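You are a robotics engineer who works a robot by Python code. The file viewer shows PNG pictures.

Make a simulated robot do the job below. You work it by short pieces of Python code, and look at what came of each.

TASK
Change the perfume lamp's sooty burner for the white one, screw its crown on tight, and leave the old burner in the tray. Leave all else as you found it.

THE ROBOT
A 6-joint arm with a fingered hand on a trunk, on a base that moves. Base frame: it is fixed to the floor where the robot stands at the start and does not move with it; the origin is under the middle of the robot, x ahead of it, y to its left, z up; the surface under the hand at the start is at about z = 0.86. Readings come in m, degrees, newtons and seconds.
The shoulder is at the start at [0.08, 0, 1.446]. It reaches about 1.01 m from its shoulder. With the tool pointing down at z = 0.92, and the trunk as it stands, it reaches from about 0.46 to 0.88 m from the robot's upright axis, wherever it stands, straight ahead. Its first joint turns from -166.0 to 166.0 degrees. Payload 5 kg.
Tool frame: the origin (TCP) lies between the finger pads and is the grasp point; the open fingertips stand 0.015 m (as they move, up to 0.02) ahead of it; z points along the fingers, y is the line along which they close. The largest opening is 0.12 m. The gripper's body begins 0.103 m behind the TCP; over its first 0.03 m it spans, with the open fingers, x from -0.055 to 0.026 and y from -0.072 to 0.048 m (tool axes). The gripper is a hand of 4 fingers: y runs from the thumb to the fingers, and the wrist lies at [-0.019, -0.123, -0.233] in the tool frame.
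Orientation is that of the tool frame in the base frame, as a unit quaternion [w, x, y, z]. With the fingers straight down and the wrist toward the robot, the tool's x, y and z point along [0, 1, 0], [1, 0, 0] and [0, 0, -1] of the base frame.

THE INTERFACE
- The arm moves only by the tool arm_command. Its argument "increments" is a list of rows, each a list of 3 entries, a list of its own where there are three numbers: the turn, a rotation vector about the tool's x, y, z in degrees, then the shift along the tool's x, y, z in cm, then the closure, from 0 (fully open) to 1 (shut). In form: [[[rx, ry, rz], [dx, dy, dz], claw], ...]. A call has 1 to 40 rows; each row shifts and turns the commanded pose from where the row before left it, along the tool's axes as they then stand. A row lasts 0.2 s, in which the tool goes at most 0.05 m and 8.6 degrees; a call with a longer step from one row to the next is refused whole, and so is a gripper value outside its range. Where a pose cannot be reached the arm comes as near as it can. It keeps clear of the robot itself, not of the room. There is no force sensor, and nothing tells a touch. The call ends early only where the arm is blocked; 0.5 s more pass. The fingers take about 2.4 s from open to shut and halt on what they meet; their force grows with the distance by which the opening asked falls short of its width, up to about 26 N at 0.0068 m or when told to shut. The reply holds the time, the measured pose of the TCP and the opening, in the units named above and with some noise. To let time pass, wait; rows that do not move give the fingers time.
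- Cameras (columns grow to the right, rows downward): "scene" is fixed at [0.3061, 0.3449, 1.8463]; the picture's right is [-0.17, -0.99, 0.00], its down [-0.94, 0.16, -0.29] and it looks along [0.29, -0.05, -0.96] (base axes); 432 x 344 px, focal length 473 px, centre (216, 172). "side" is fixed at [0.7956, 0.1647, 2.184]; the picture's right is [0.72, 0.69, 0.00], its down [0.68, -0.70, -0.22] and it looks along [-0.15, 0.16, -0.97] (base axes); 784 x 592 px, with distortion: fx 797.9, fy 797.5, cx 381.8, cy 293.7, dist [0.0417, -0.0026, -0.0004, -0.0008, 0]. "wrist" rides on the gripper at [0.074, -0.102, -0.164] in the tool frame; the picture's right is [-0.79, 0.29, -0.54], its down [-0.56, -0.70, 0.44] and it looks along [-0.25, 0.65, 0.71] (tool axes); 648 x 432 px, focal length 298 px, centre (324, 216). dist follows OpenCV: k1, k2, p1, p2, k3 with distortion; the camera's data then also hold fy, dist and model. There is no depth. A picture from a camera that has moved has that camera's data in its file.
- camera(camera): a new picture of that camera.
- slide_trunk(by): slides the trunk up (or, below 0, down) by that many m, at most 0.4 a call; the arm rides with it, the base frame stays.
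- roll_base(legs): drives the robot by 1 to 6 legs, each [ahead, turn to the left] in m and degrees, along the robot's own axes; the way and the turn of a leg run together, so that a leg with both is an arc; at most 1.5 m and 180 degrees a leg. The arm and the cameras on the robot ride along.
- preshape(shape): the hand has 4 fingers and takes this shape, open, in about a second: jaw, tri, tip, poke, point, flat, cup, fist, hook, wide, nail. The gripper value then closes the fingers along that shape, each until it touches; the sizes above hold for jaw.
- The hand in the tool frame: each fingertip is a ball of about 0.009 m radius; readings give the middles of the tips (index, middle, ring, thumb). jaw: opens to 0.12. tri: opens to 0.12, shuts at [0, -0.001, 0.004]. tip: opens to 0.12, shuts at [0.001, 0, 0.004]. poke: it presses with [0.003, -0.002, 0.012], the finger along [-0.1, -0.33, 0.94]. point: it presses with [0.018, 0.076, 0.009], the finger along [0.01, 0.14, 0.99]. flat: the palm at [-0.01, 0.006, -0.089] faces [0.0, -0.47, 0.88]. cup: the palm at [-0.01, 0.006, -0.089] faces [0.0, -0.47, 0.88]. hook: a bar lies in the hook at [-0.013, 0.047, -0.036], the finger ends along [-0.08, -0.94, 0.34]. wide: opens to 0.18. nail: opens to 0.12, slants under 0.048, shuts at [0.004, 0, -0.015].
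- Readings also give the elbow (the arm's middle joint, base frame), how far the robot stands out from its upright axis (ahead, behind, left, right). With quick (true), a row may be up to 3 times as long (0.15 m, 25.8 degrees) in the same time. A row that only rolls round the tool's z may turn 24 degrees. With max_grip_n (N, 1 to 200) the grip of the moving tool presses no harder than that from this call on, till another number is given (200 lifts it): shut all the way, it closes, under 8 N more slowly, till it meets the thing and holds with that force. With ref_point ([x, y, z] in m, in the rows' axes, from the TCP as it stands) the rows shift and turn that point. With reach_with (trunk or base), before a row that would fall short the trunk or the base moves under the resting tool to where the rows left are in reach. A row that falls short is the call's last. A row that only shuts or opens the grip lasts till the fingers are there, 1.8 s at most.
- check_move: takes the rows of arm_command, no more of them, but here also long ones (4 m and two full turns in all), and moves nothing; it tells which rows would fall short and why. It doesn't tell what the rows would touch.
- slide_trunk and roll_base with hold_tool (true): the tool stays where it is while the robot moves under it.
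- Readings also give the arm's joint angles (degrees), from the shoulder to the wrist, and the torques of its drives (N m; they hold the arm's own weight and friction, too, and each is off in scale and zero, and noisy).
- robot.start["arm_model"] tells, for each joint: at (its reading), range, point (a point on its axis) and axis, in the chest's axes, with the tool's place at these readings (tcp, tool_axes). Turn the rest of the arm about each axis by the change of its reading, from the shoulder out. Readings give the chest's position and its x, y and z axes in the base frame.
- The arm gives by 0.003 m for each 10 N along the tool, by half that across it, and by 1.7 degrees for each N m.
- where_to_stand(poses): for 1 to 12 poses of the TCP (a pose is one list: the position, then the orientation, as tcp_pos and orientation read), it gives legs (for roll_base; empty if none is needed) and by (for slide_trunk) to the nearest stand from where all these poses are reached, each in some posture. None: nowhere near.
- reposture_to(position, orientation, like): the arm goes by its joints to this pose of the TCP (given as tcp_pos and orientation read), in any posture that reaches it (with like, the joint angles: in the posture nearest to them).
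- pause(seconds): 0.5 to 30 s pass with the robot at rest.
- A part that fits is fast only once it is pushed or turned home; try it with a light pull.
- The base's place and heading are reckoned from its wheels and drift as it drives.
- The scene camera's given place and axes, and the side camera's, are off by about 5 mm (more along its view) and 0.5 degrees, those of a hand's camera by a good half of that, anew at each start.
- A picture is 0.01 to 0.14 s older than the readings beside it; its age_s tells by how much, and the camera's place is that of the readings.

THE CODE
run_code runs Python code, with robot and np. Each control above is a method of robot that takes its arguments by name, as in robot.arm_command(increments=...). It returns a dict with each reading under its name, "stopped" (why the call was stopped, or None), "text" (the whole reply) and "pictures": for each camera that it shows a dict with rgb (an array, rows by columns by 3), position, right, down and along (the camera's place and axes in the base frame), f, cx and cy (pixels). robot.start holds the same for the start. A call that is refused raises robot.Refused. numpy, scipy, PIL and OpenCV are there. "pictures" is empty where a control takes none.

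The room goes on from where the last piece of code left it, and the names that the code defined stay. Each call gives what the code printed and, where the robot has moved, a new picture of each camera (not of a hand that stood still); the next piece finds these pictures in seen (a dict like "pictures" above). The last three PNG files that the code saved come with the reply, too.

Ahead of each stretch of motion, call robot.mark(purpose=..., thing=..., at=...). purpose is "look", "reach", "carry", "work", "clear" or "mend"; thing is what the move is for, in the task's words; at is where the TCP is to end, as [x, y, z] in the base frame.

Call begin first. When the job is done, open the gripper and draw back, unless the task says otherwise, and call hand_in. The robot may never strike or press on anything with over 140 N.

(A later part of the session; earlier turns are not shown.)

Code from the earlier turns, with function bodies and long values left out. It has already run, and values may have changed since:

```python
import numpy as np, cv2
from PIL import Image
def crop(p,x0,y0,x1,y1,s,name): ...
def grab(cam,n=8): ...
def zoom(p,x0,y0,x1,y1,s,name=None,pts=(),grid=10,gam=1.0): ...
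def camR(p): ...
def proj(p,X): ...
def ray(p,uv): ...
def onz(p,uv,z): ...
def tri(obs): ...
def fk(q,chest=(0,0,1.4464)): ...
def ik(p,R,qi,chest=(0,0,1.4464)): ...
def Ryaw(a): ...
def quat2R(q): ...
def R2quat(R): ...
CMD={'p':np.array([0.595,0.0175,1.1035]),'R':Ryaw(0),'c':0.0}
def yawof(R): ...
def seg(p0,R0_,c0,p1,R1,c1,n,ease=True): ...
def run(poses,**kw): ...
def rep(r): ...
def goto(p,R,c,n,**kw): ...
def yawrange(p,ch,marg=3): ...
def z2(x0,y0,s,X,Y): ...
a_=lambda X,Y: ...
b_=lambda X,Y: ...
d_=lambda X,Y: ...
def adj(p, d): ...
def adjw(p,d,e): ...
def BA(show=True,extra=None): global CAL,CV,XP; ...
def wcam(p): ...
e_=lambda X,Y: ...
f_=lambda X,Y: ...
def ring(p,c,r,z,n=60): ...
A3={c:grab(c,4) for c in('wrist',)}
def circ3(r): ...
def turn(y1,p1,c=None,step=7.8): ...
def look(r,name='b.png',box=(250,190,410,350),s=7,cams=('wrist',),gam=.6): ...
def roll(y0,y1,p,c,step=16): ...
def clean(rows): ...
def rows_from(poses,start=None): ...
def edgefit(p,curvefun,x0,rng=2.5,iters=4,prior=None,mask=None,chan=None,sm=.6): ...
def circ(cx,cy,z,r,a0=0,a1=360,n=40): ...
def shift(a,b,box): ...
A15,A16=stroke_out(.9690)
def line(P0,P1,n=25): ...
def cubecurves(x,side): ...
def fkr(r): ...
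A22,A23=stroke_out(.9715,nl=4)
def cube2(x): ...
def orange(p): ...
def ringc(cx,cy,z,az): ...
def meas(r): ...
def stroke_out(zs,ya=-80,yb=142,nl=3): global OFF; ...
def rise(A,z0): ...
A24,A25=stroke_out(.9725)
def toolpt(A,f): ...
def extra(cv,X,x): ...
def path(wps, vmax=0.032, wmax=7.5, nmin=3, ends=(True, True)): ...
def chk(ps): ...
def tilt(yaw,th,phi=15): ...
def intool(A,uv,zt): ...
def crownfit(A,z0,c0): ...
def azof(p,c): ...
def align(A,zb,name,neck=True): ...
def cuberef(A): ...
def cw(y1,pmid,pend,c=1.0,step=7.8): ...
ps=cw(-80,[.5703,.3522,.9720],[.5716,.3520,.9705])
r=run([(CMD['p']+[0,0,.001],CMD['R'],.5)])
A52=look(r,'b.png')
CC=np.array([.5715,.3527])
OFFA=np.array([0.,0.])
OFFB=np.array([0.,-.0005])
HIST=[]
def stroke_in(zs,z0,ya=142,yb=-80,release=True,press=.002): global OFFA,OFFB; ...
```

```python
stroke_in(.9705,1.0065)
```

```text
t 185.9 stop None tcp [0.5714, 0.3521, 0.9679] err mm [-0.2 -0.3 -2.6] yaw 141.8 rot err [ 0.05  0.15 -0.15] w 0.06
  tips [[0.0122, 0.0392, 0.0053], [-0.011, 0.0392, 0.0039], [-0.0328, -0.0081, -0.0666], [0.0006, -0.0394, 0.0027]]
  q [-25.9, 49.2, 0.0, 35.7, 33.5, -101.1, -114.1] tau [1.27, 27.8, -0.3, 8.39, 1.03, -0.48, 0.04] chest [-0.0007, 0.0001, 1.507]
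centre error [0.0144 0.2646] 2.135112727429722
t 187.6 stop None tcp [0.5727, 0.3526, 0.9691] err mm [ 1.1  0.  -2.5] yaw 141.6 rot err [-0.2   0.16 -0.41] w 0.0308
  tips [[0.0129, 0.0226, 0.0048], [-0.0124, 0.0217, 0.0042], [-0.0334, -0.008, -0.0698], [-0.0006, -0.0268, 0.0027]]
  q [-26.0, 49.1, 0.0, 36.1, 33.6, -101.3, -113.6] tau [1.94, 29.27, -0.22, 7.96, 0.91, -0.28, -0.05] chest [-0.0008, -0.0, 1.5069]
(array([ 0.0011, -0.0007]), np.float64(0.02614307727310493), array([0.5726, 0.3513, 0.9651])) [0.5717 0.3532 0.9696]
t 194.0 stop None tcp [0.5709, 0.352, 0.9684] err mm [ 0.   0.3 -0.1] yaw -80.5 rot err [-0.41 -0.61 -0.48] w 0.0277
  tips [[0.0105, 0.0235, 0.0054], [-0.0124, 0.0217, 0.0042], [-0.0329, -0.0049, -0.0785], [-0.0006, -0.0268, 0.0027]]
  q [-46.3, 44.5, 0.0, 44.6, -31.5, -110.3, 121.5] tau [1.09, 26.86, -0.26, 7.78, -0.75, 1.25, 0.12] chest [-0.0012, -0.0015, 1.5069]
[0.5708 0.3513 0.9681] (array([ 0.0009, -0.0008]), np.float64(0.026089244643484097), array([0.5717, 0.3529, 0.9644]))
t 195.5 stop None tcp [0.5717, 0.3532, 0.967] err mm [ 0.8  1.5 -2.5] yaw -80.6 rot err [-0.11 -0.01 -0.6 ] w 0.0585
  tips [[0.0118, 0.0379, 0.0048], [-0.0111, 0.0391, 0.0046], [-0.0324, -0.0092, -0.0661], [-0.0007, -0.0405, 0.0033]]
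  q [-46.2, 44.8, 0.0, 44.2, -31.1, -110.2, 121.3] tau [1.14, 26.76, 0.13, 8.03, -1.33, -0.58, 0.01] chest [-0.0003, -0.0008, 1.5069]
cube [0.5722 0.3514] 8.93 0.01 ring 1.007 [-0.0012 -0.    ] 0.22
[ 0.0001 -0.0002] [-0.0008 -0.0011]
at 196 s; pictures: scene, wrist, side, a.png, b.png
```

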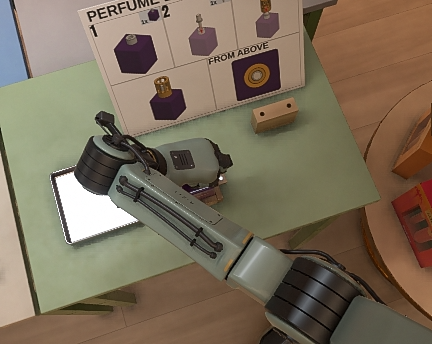

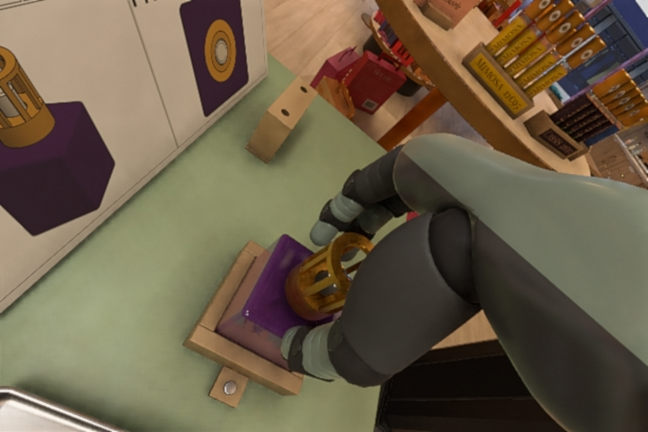

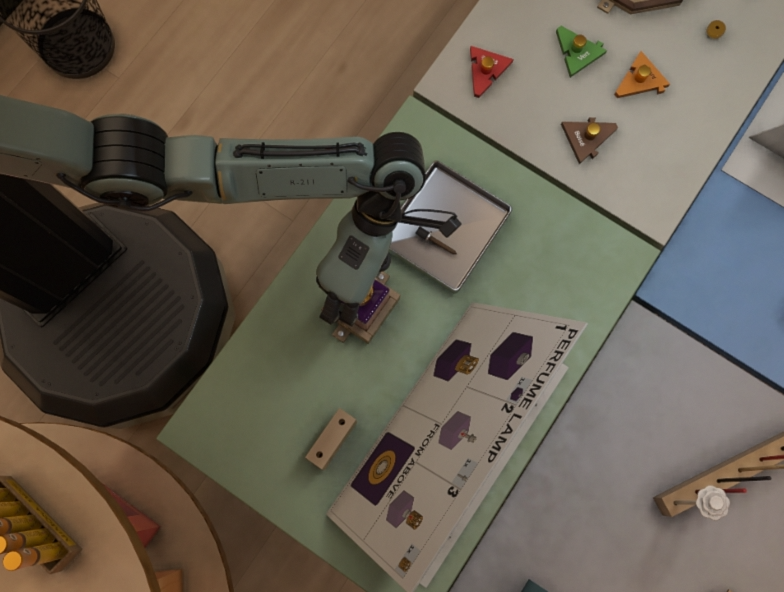

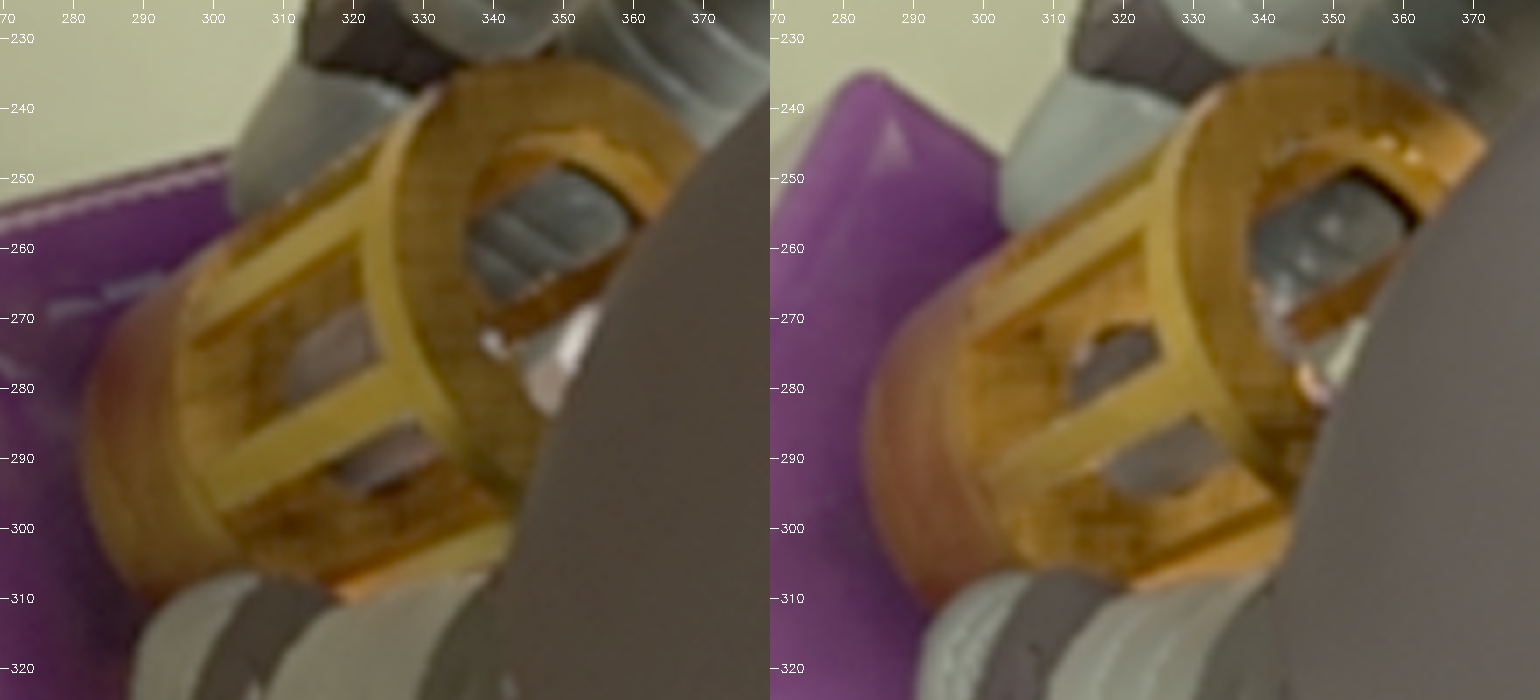

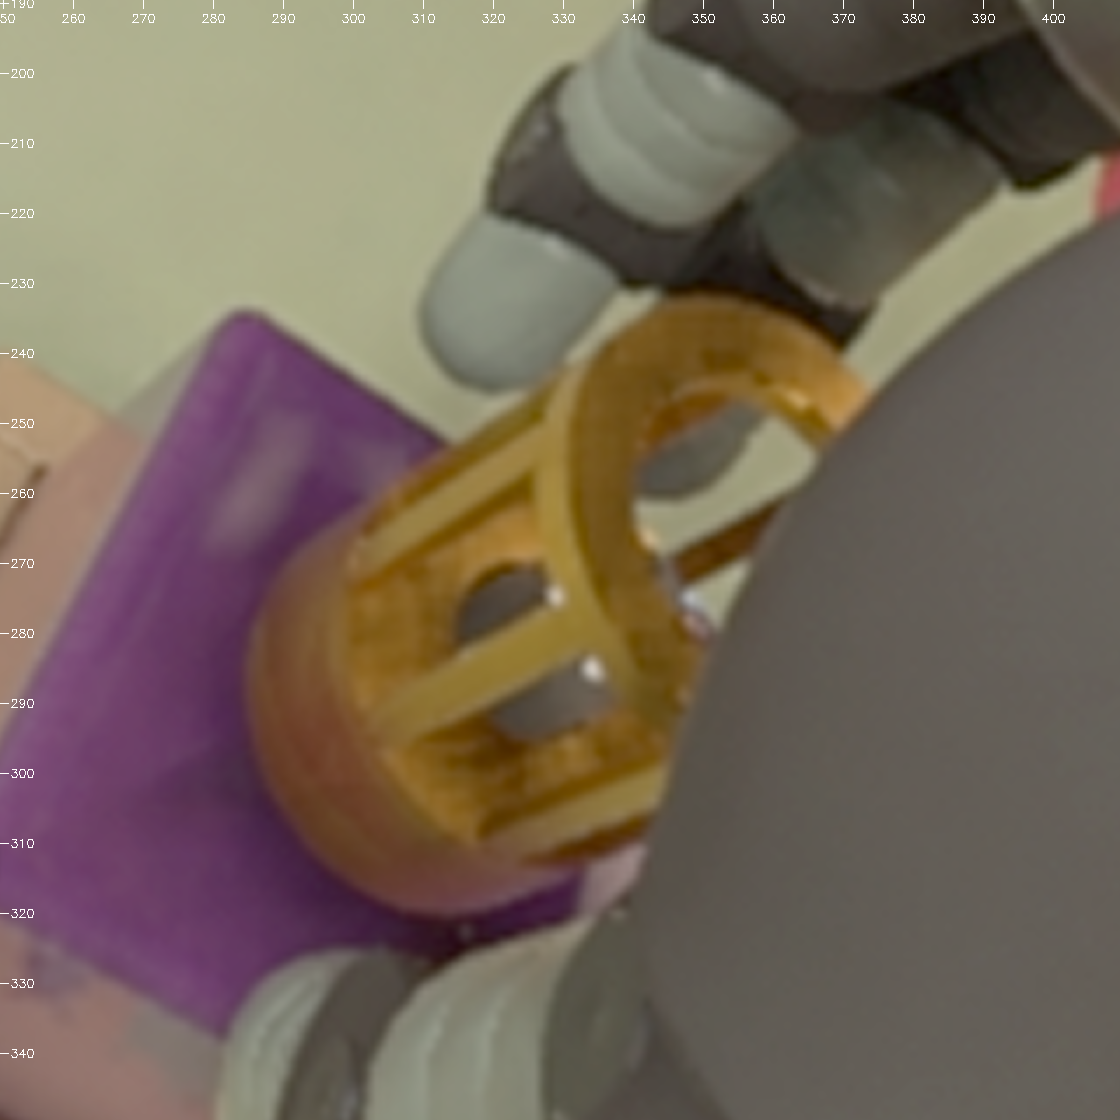

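```python
stroke_in(.9700,1.0058,press=.0015);stroke_in(.9690,1.0048,press=.0015)
```

```text
t 199.2 stop None tcp [0.5736, 0.3545, 0.9648] err mm [ 2.   2.  -5.2] yaw 141.6 rot err [ 0.1   0.05 -0.41] w 0.0589
  tips [[0.011, 0.0393, 0.0048], [-0.0111, 0.0391, 0.0046], [-0.0322, -0.0087, -0.0645], [-0.0002, -0.04, 0.0024]]
  q [-26.0, 49.3, 0.0, 35.1, 33.6, -100.3, -114.1] tau [1.19, 27.67, -0.38, 8.08, 0.95, -0.51, 0.03] chest [-0.0001, -0.0004, 1.5069]
centre error [-1.4798 -1.752 ] 4.455475045909929
t 201.2 stop None tcp [0.571, 0.3531, 0.9669] err mm [ 0.4  1.8 -5.3] yaw 141.4 rot err [ 0.1   0.05 -0.56] w 0.0299
  tips [[0.011, 0.0235, 0.0054], [-0.0112, 0.0226, 0.0045], [-0.0336, -0.0086, -0.0713], [0.0, -0.0273, 0.0032]]
  q [-25.9, 48.6, 0.0, 36.8, 33.7, -101.2, -113.5] tau [1.54, 28.51, -0.24, 8.42, 0.87, -0.65, 0.04] chest [-0.0005, -0.0007, 1.5069]
(array([ 0.0009, -0.0009]), np.float64(0.02641673311873714), array([0.5712, 0.3519, 0.9629])) [0.5709 0.3527 0.9675]
t 207.6 stop None tcp [0.5719, 0.3523, 0.966] err mm [ 1.2  0.7 -2.5] yaw -80.5 rot err [-0.43 -0.38 -0.48] w 0.028
  tips [[0.0117, 0.0222, 0.0055], [-0.0121, 0.0221, 0.0045], [-0.0335, -0.0044, -0.0781], [0.0001, -0.026, 0.0031]]
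  q [-46.4, 44.8, 0.0, 43.9, -31.3, -110.1, 121.6] tau [0.81, 29.32, -0.37, 8.9, -1.1, 1.14, 0.24] chest [-0.0004, -0.0007, 1.5059]
[0.5713 0.3526 0.966 ] (array([-0.0001, -0.0005]), np.float64(0.025546014695738473), array([0.5717, 0.3527, 0.962 ]))
t 209.1 stop None tcp [0.5723, 0.3527, 0.966] err mm [ 1.6  1.1 -3.5] yaw -80.8 rot err [-0.23 -0.02 -0.82] w 0.0596
  tips [[0.0107, 0.0385, 0.0045], [-0.011, 0.0392, 0.0055], [-0.0333, -0.0078, -0.0647], [-0.0004, -0.0402, 0.0032]]
  q [-46.1, 45.0, 0.0, 43.7, -31.0, -110.1, 121.7] tau [1.29, 27.51, -0.59, 8.23, -1.21, -0.65, 0.09] chest [-0.0002, 0.0001, 1.5058]
cube [0.5722 0.3512] 8.64 0.01 ring 1.0063 [-0.0011  0.    ] 0.29
[-0.0006 -0.001 ] [-0.0013 -0.001 ]
t 212.8 stop None tcp [0.5718, 0.3528, 0.9664] err mm [ 0.9  1.1 -2.6] yaw 141.7 rot err [-0.1  -0.05 -0.3 ] w 0.059
  tips [[0.0107, 0.0385, 0.0045], [-0.011, 0.0392, 0.0055], [-0.0332, -0.0092, -0.0661], [-0.0004, -0.0402, 0.0032]]
  q [-25.9, 48.7, 0.0, 36.5, 33.5, -101.1, -113.8] tau [1.19, 28.56, 0.16, 7.9, 1.0, -0.5, 0.06] chest [-0.0003, 0.0004, 1.5058]
centre error [-0.0592 -0.0642] 2.7133074871849017
t 214.7 stop None tcp [0.572, 0.351, 0.9677] err mm [ 1.2 -0.6 -2.7] yaw 141.3 rot err [-0.1   0.21 -0.66] w 0.0304
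  tips [[0.0115, 0.0247, 0.005], [-0.0113, 0.0248, 0.0049], [-0.0336, -0.0085, -0.0712], [0.0, -0.026, 0.003]]
  q [-25.8, 48.5, 0.0, 37.1, 33.6, -101.4, -113.4] tau [0.89, 28.87, -0.08, 8.76, 1.04, -0.53, 0.02] chest [-0.0001, 0.0002, 1.5057]
(array([-0.    ,  0.0007]), np.float64(0.026655529033226634), array([0.5715, 0.3514, 0.9637])) [0.5719 0.3514 0.9675]
t 221.1 stop None tcp [0.5715, 0.3538, 0.9671] err mm [ 1.3  2.1 -0.4] yaw -80.8 rot err [-0.07 -0.47 -0.82] w 0.0281
  tips [[0.0123, 0.023, 0.0034], [-0.0122, 0.0229, 0.0049], [-0.0338, -0.0053, -0.0781], [-0.0011, -0.0259, 0.003]]
  q [-46.3, 44.7, 0.0, 44.2, -31.1, -110.0, 121.9] tau [1.64, 26.67, -0.29, 7.43, -1.27, 0.46, 0.16] chest [-0.0012, -0.0012, 1.5052]
[0.5712 0.3533 0.9662] (array([0.0001, 0.    ]), np.float64(0.02597502180588934), array([0.5717, 0.3538, 0.9631]))
t 222.6 stop None tcp [0.5716, 0.3532, 0.9645] err mm [ 1.4  1.5 -4. ] yaw -80.8 rot err [ 0.01 -0.11 -0.82] w 0.0591
  tips [[0.0111, 0.0387, 0.006], [-0.0117, 0.0393, 0.0054], [-0.0334, -0.0082, -0.0658], [-0.0001, -0.0402, 0.004]]
  q [-46.2, 44.8, 0.0, 43.7, -30.8, -109.9, 121.8] tau [1.2, 26.93, -0.33, 7.97, -1.29, -0.55, 0.04] chest [-0.0002, 0.0005, 1.5073]
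cube [0.5719 0.3512] 8.79 0.01 ring 1.0049 [-0.0007  0.    ] 0.37
[-0.0006 -0.0011] [-0.0011 -0.0014]
at 223 s; pictures: scene, wrist, side, a.png, b.png
```

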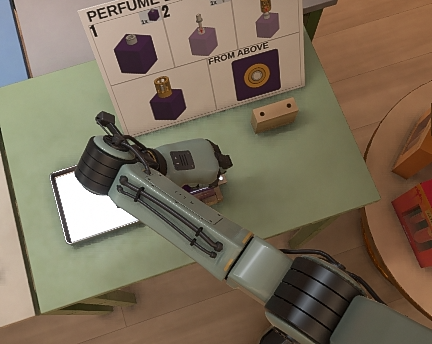

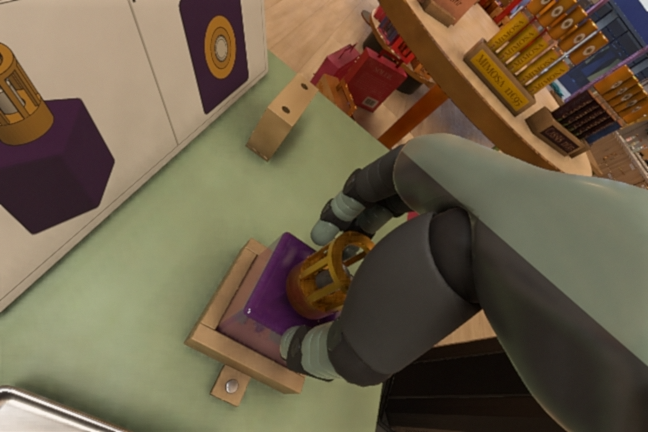

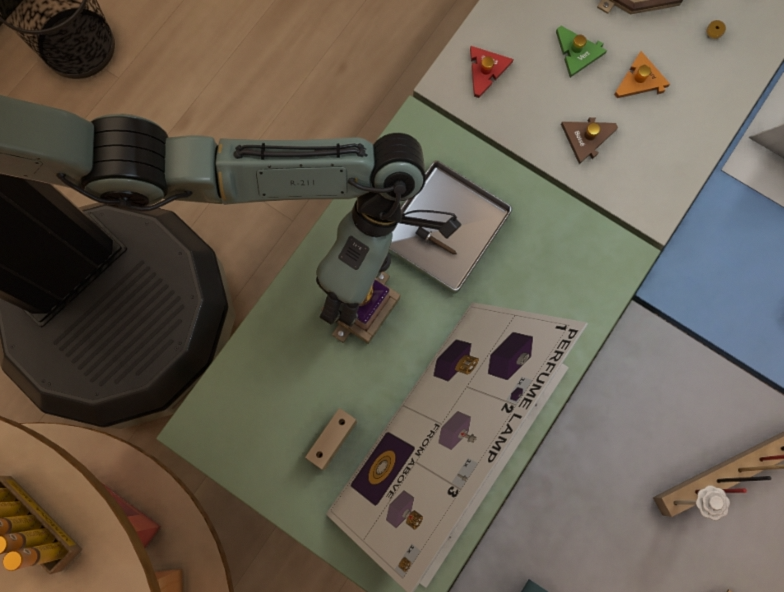

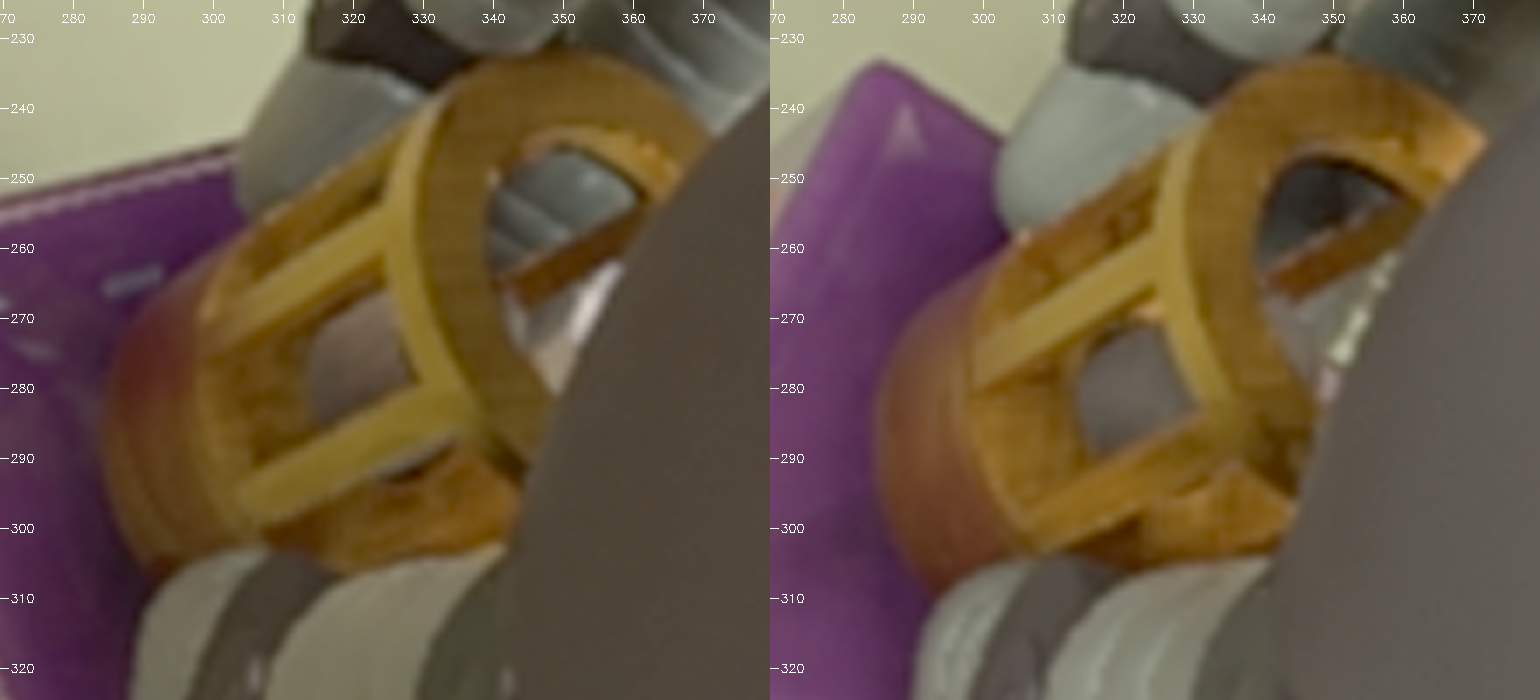

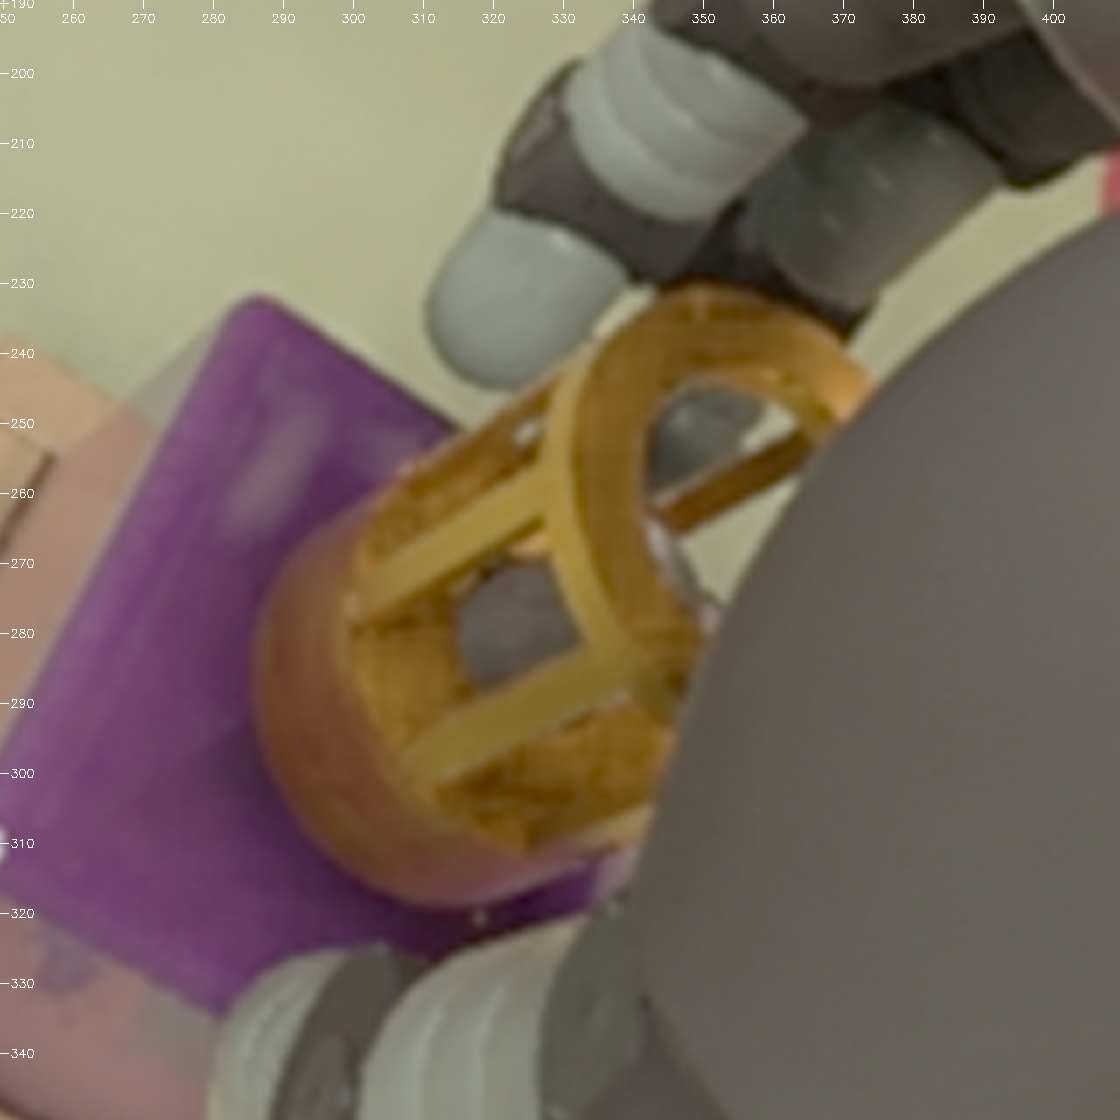

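```python
CMD['p']=CMD['p']+[0,0,-.003]   # the hand has been reaching 3 mm lower than my own count
rise(A3,1.001);rise(A15,1.004)
stroke_in(.9660,1.0038,press=.0015)
```

```text
cube [0.5705 0.3504] 9.37 0.1 ring 1.0036 [-0.001   0.0026] 0.25
cube [0.5726 0.3497] 9.68 0.1 ring 1.0035 [-0.0001 -0.    ] 0.29
t 226.4 stop None tcp [0.5726, 0.3535, 0.9652] err mm [ 1.7  1.9 -0.8] yaw 141.4 rot err [ 0.05 -0.1  -0.56] w 0.0591
  tips [[0.0111, 0.0387, 0.006], [-0.0117, 0.0393, 0.0054], [-0.0334, -0.0082, -0.0658], [-0.0001, -0.0402, 0.004]]
  q [-25.9, 49.0, 0.0, 35.6, 33.5, -100.5, -114.1] tau [0.63, 29.08, -0.49, 7.9, 1.02, -0.49, 0.07] chest [-0.0003, 0.0007, 1.5072]
centre error [-0.818  -0.9093] 0.49407036338733334
t 228.3 stop None tcp [0.5712, 0.352, 0.9671] err mm [0.9 1.  0.9] yaw 141.3 rot err [-0.05 -0.15 -0.66] w 0.0302
  tips [[0.0109, 0.0252, 0.005], [-0.0128, 0.0239, 0.005], [-0.0336, -0.0079, -0.0665], [0.0003, -0.0275, 0.003]]
  q [-25.9, 48.6, 0.0, 36.6, 33.6, -101.0, -113.5] tau [1.3, 28.19, -0.68, 7.29, 1.06, -0.53, -0.04] chest [-0.0001, 0.0004, 1.5073]
(array([ 0.0004, -0.0001]), np.float64(0.027395636939525816), array([0.571 , 0.3516, 0.9631])) [0.5712 0.3525 0.9672]
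t 234.8 stop None tcp [0.5714, 0.3524, 0.9647] err mm [1.  1.1 0.2] yaw -80.7 rot err [-0.22 -0.13 -0.71] w 0.0282
  tips [[0.0112, 0.0237, 0.0054], [-0.0103, 0.0229, 0.0054], [-0.0329, -0.0049, -0.0785], [-0.0003, -0.0254, 0.0036]]
  q [-46.3, 44.9, 0.0, 43.6, -31.0, -110.0, 121.9] tau [1.7, 25.83, -0.27, 7.14, -0.98, -0.34, 0.01] chest [-0.0006, 0.0004, 1.5072]
[0.5709 0.3531 0.9655] (array([0.0013, 0.0001]), np.float64(0.025569954864902718), array([0.5727, 0.3525, 0.9607]))
t 236.4 stop None tcp [0.5715, 0.3524, 0.9649] err mm [ 1.1  1.1 -0.6] yaw -80.6 rot err [-0.22 -0.13 -0.6 ] w 0.06
  tips [[0.0106, 0.0389, 0.0045], [-0.0112, 0.0391, 0.0051], [-0.0334, -0.0076, -0.0656], [-0.0003, -0.0407, 0.0029]]
  q [-46.2, 44.7, 0.0, 44.1, -31.0, -110.2, 121.6] tau [1.07, 27.45, -0.06, 7.98, -1.3, -0.52, 0.09] chest [-0.0002, 0.0004, 1.5073]
cube [0.5707 0.3514] 8.79 0.0 ring 1.0039 [-0.0006 -0.    ] 0.23
[-0.0011 -0.0015] [-0.001  -0.0014]
at 236 s; pictures: scene, wrist, side, a.png, b.png
```

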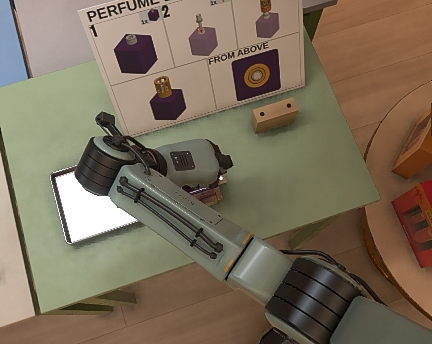

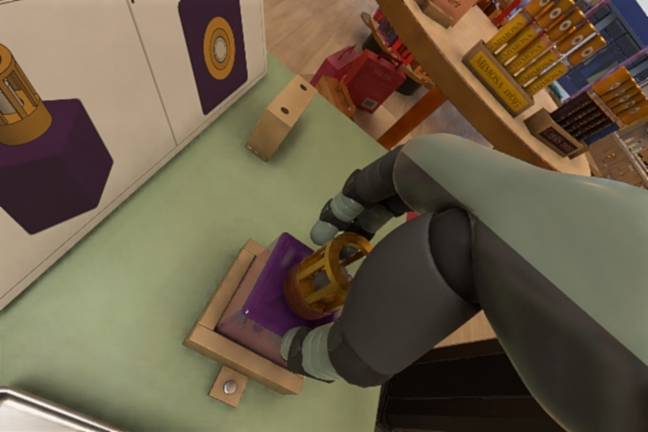

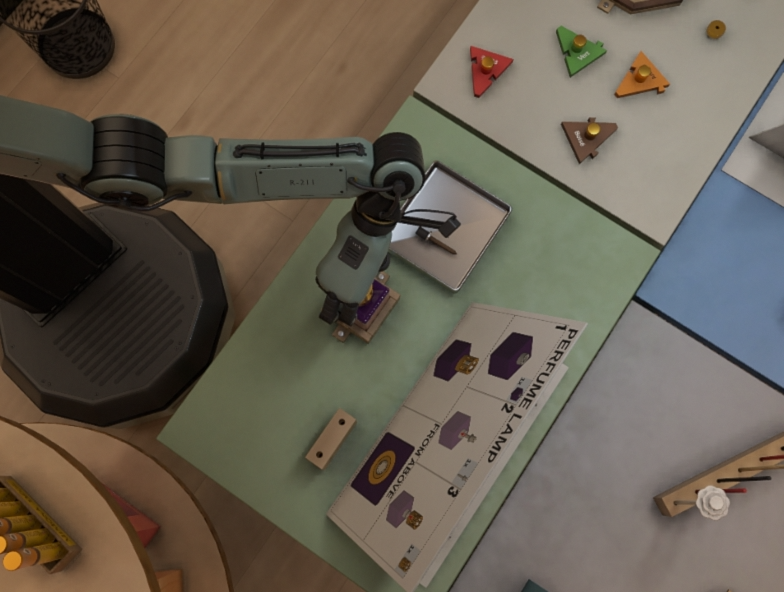

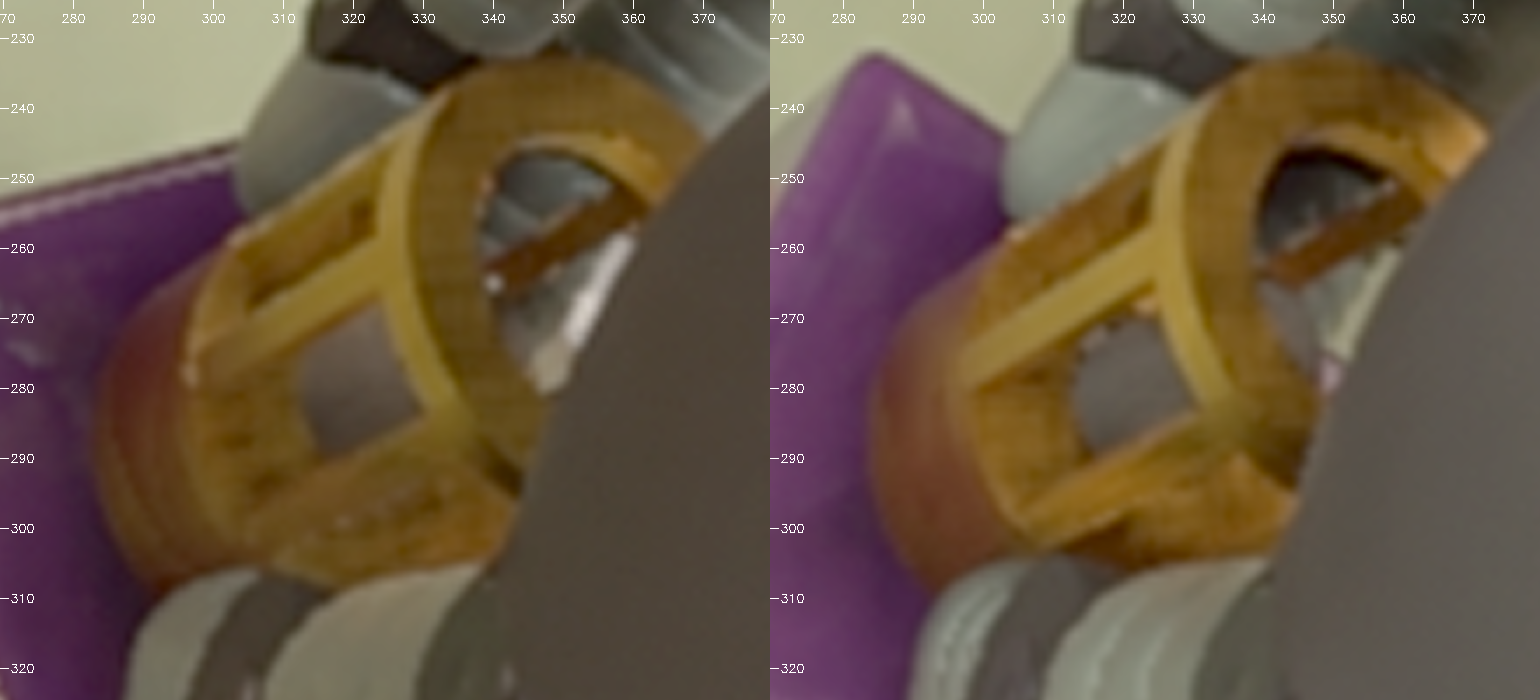

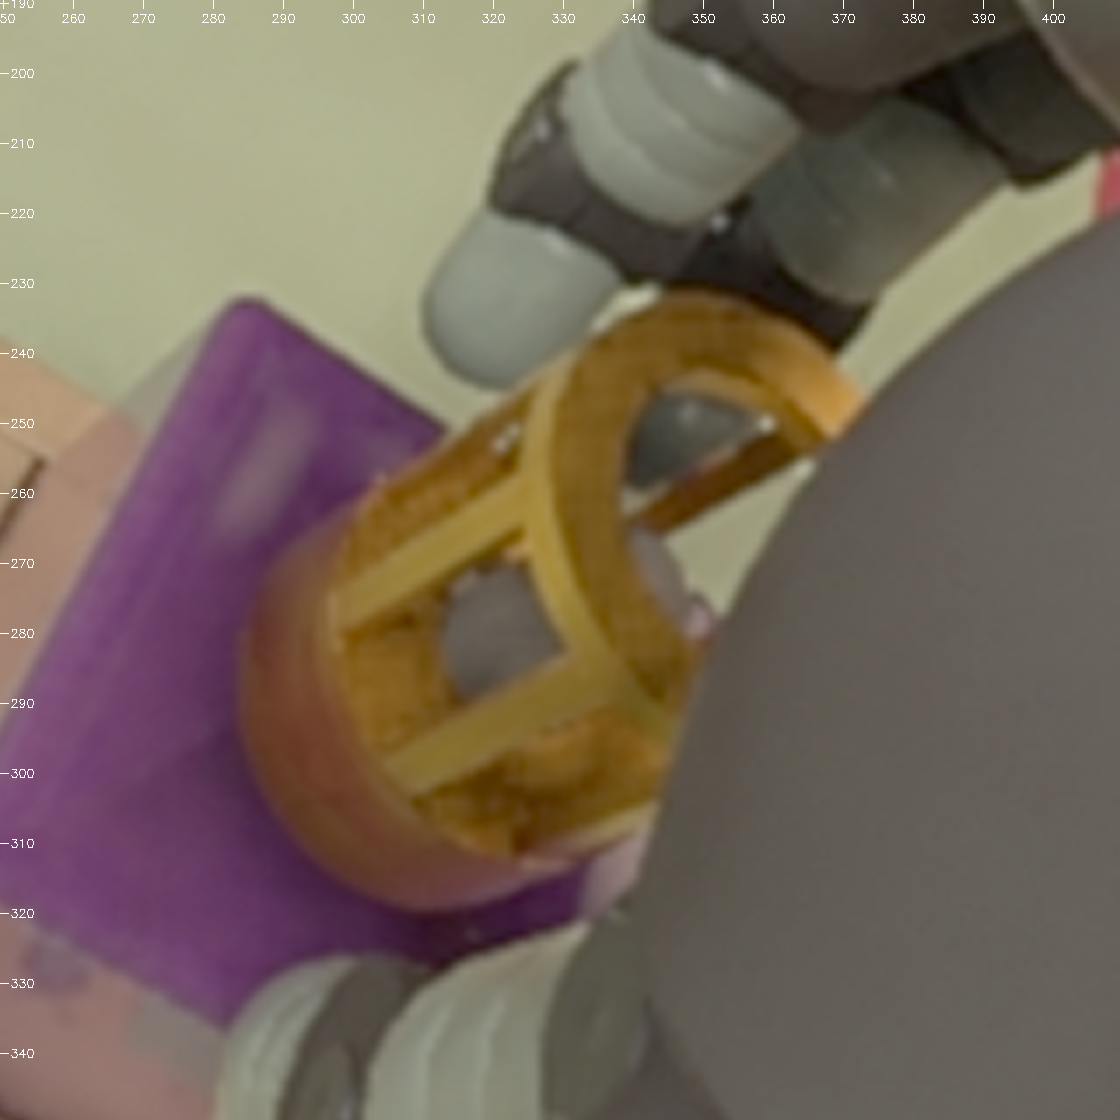

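```python
stroke_in(.9655,1.003,press=.001,release=False)
```

```text
t 240.2 stop None tcp [0.5715, 0.3535, 0.9649] err mm [ 1.1  2.3 -0.6] yaw 141.2 rot err [-0.1  -0.05 -0.82] w 0.06
  tips [[0.0106, 0.0389, 0.0045], [-0.0112, 0.0391, 0.0051], [-0.0334, -0.0076, -0.0656], [0.0005, -0.0399, 0.0027]]
  q [-25.9, 48.8, 0.0, 36.1, 33.5, -100.7, -113.6] tau [1.01, 28.02, 0.06, 8.11, 1.07, -0.56, 0.06] chest [-0.0002, 0.0007, 1.5072]
centre error [-0.116  -0.7397] -0.13120543003375396
t 242.3 stop None tcp [0.5714, 0.3526, 0.9662] err mm [1.  2.  0.8] yaw 141.2 rot err [-0.1  -0.05 -0.82] w 0.0289
  tips [[0.012, 0.0216, 0.0051], [-0.0115, 0.0233, 0.0042], [-0.0325, -0.0081, -0.0709], [0.0003, -0.0263, 0.0026]]
  q [-25.9, 48.5, 0.0, 36.6, 33.6, -100.9, -113.5] tau [1.56, 29.25, -0.09, 8.71, 0.86, -0.57, 0.02] chest [-0.0003, 0.0006, 1.5073]
(array([-0.0014, -0.0005]), np.float64(0.025853350777166106), array([0.5727, 0.3534, 0.9622])) [0.5709 0.3528 0.9661]
t 248.9 stop None tcp [0.5771, 0.3468, 0.9666] err mm [ 6.6 -4.5  2.1] yaw -81.2 rot err [-0.41 -0.61 -1.17] w 0.0173
  tips [[0.0101, 0.0096, 0.0029], [-0.0119, 0.0169, 0.0034], [-0.0327, -0.0057, -0.0779], [0.0145, -0.0025, -0.003]]
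  q [-45.9, 44.7, 0.0, 44.0, -31.5, -110.1, 121.7] tau [-6.73, 26.42, -0.1, 7.97, 2.02, -1.31, -0.46] chest [0.0017, 0.0001, 1.5061]
[0.5767 0.3477 0.9663] (array([-0.0064, -0.0032]), np.float64(0.02088467176653746), array([0.5703, 0.349 , 0.9625]))
[-0.0011 -0.0019] [-0.001  -0.0014]
at 249 s; pictures: scene, wrist, side, a.png
```

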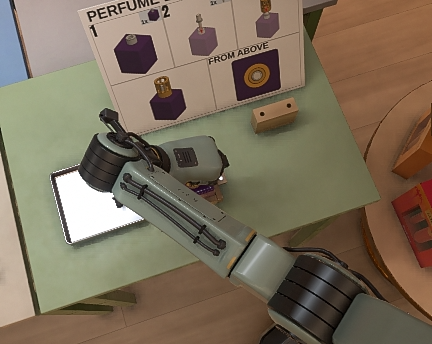

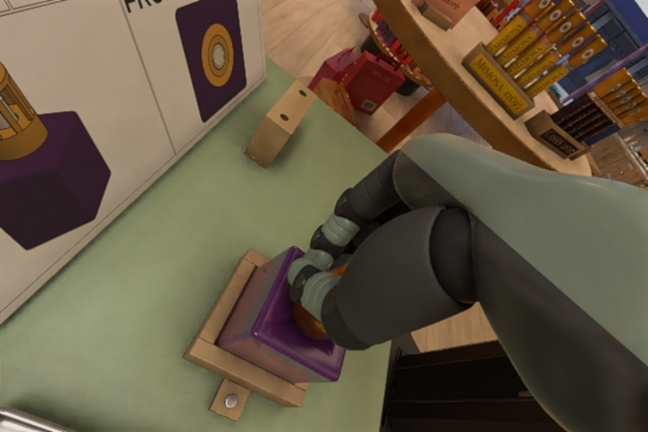

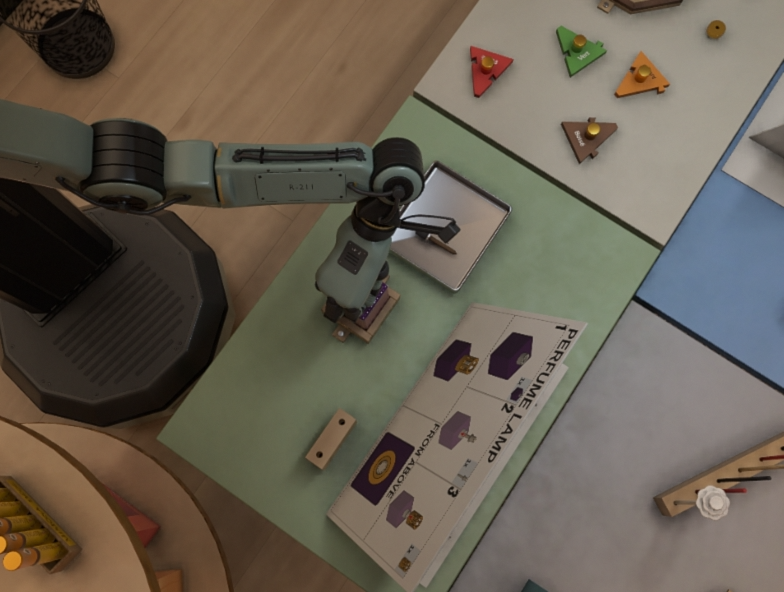

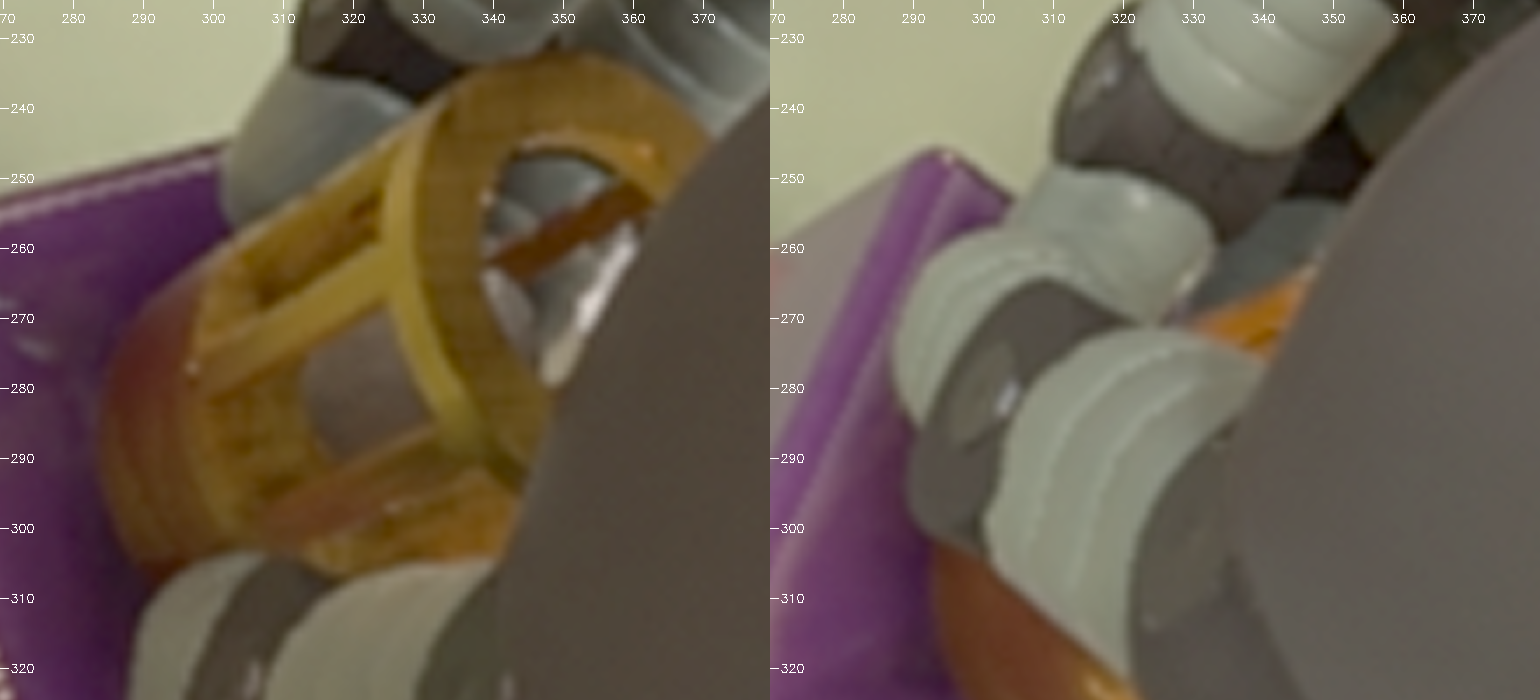

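```python
A60={c_:grab(c_,4) for c_ in('wrist','scene','side')}
robot.mark(purpose='clear',thing="the tightened crown",at=[.5715,.3527,.966])
pz=CMD['p']+[.001,0,.001]
r=run([(pz,CMD['R'],c_) for c_ in(.9,.82,.75,.68,.6,.45)]);print(meas(r))
A61=look(r,'b.png',cams=('wrist','scene','side'));rise(A61,1.002)
zoom(A60['wrist'],170,220,400,420,5,'a.png',gam=.6);zoom(A61['wrist'],170,220,400,420,5,'c.png',gam=.6);
```

```text
t 252.8 stop None tcp [0.5719, 0.351, 0.9653] err mm [ 0.4 -0.3 -0.2] yaw -81.1 rot err [-0.24  0.09 -1.05] w 0.0635
  tips [[0.011, 0.0424, 0.0049], [-0.0111, 0.0417, 0.0053], [-0.0333, -0.0072, -0.0649], [-0.0002, -0.0432, 0.0029]]
  q [-45.9, 45.0, 0.0, 43.6, -30.7, -110.2, 121.7] tau [0.9, 27.37, 0.15, 7.77, -1.35, -0.52, 0.02] chest [-0.0012, 0.0018, 1.506]
[0.5716 0.3519 0.9655]
cube [0.5721 0.3505] 9.39 0.01 ring 1.0008 [-0.001  0.   ] 0.29
at 253 s; pictures: scene, wrist, side, b.png, a.png, c.png
```

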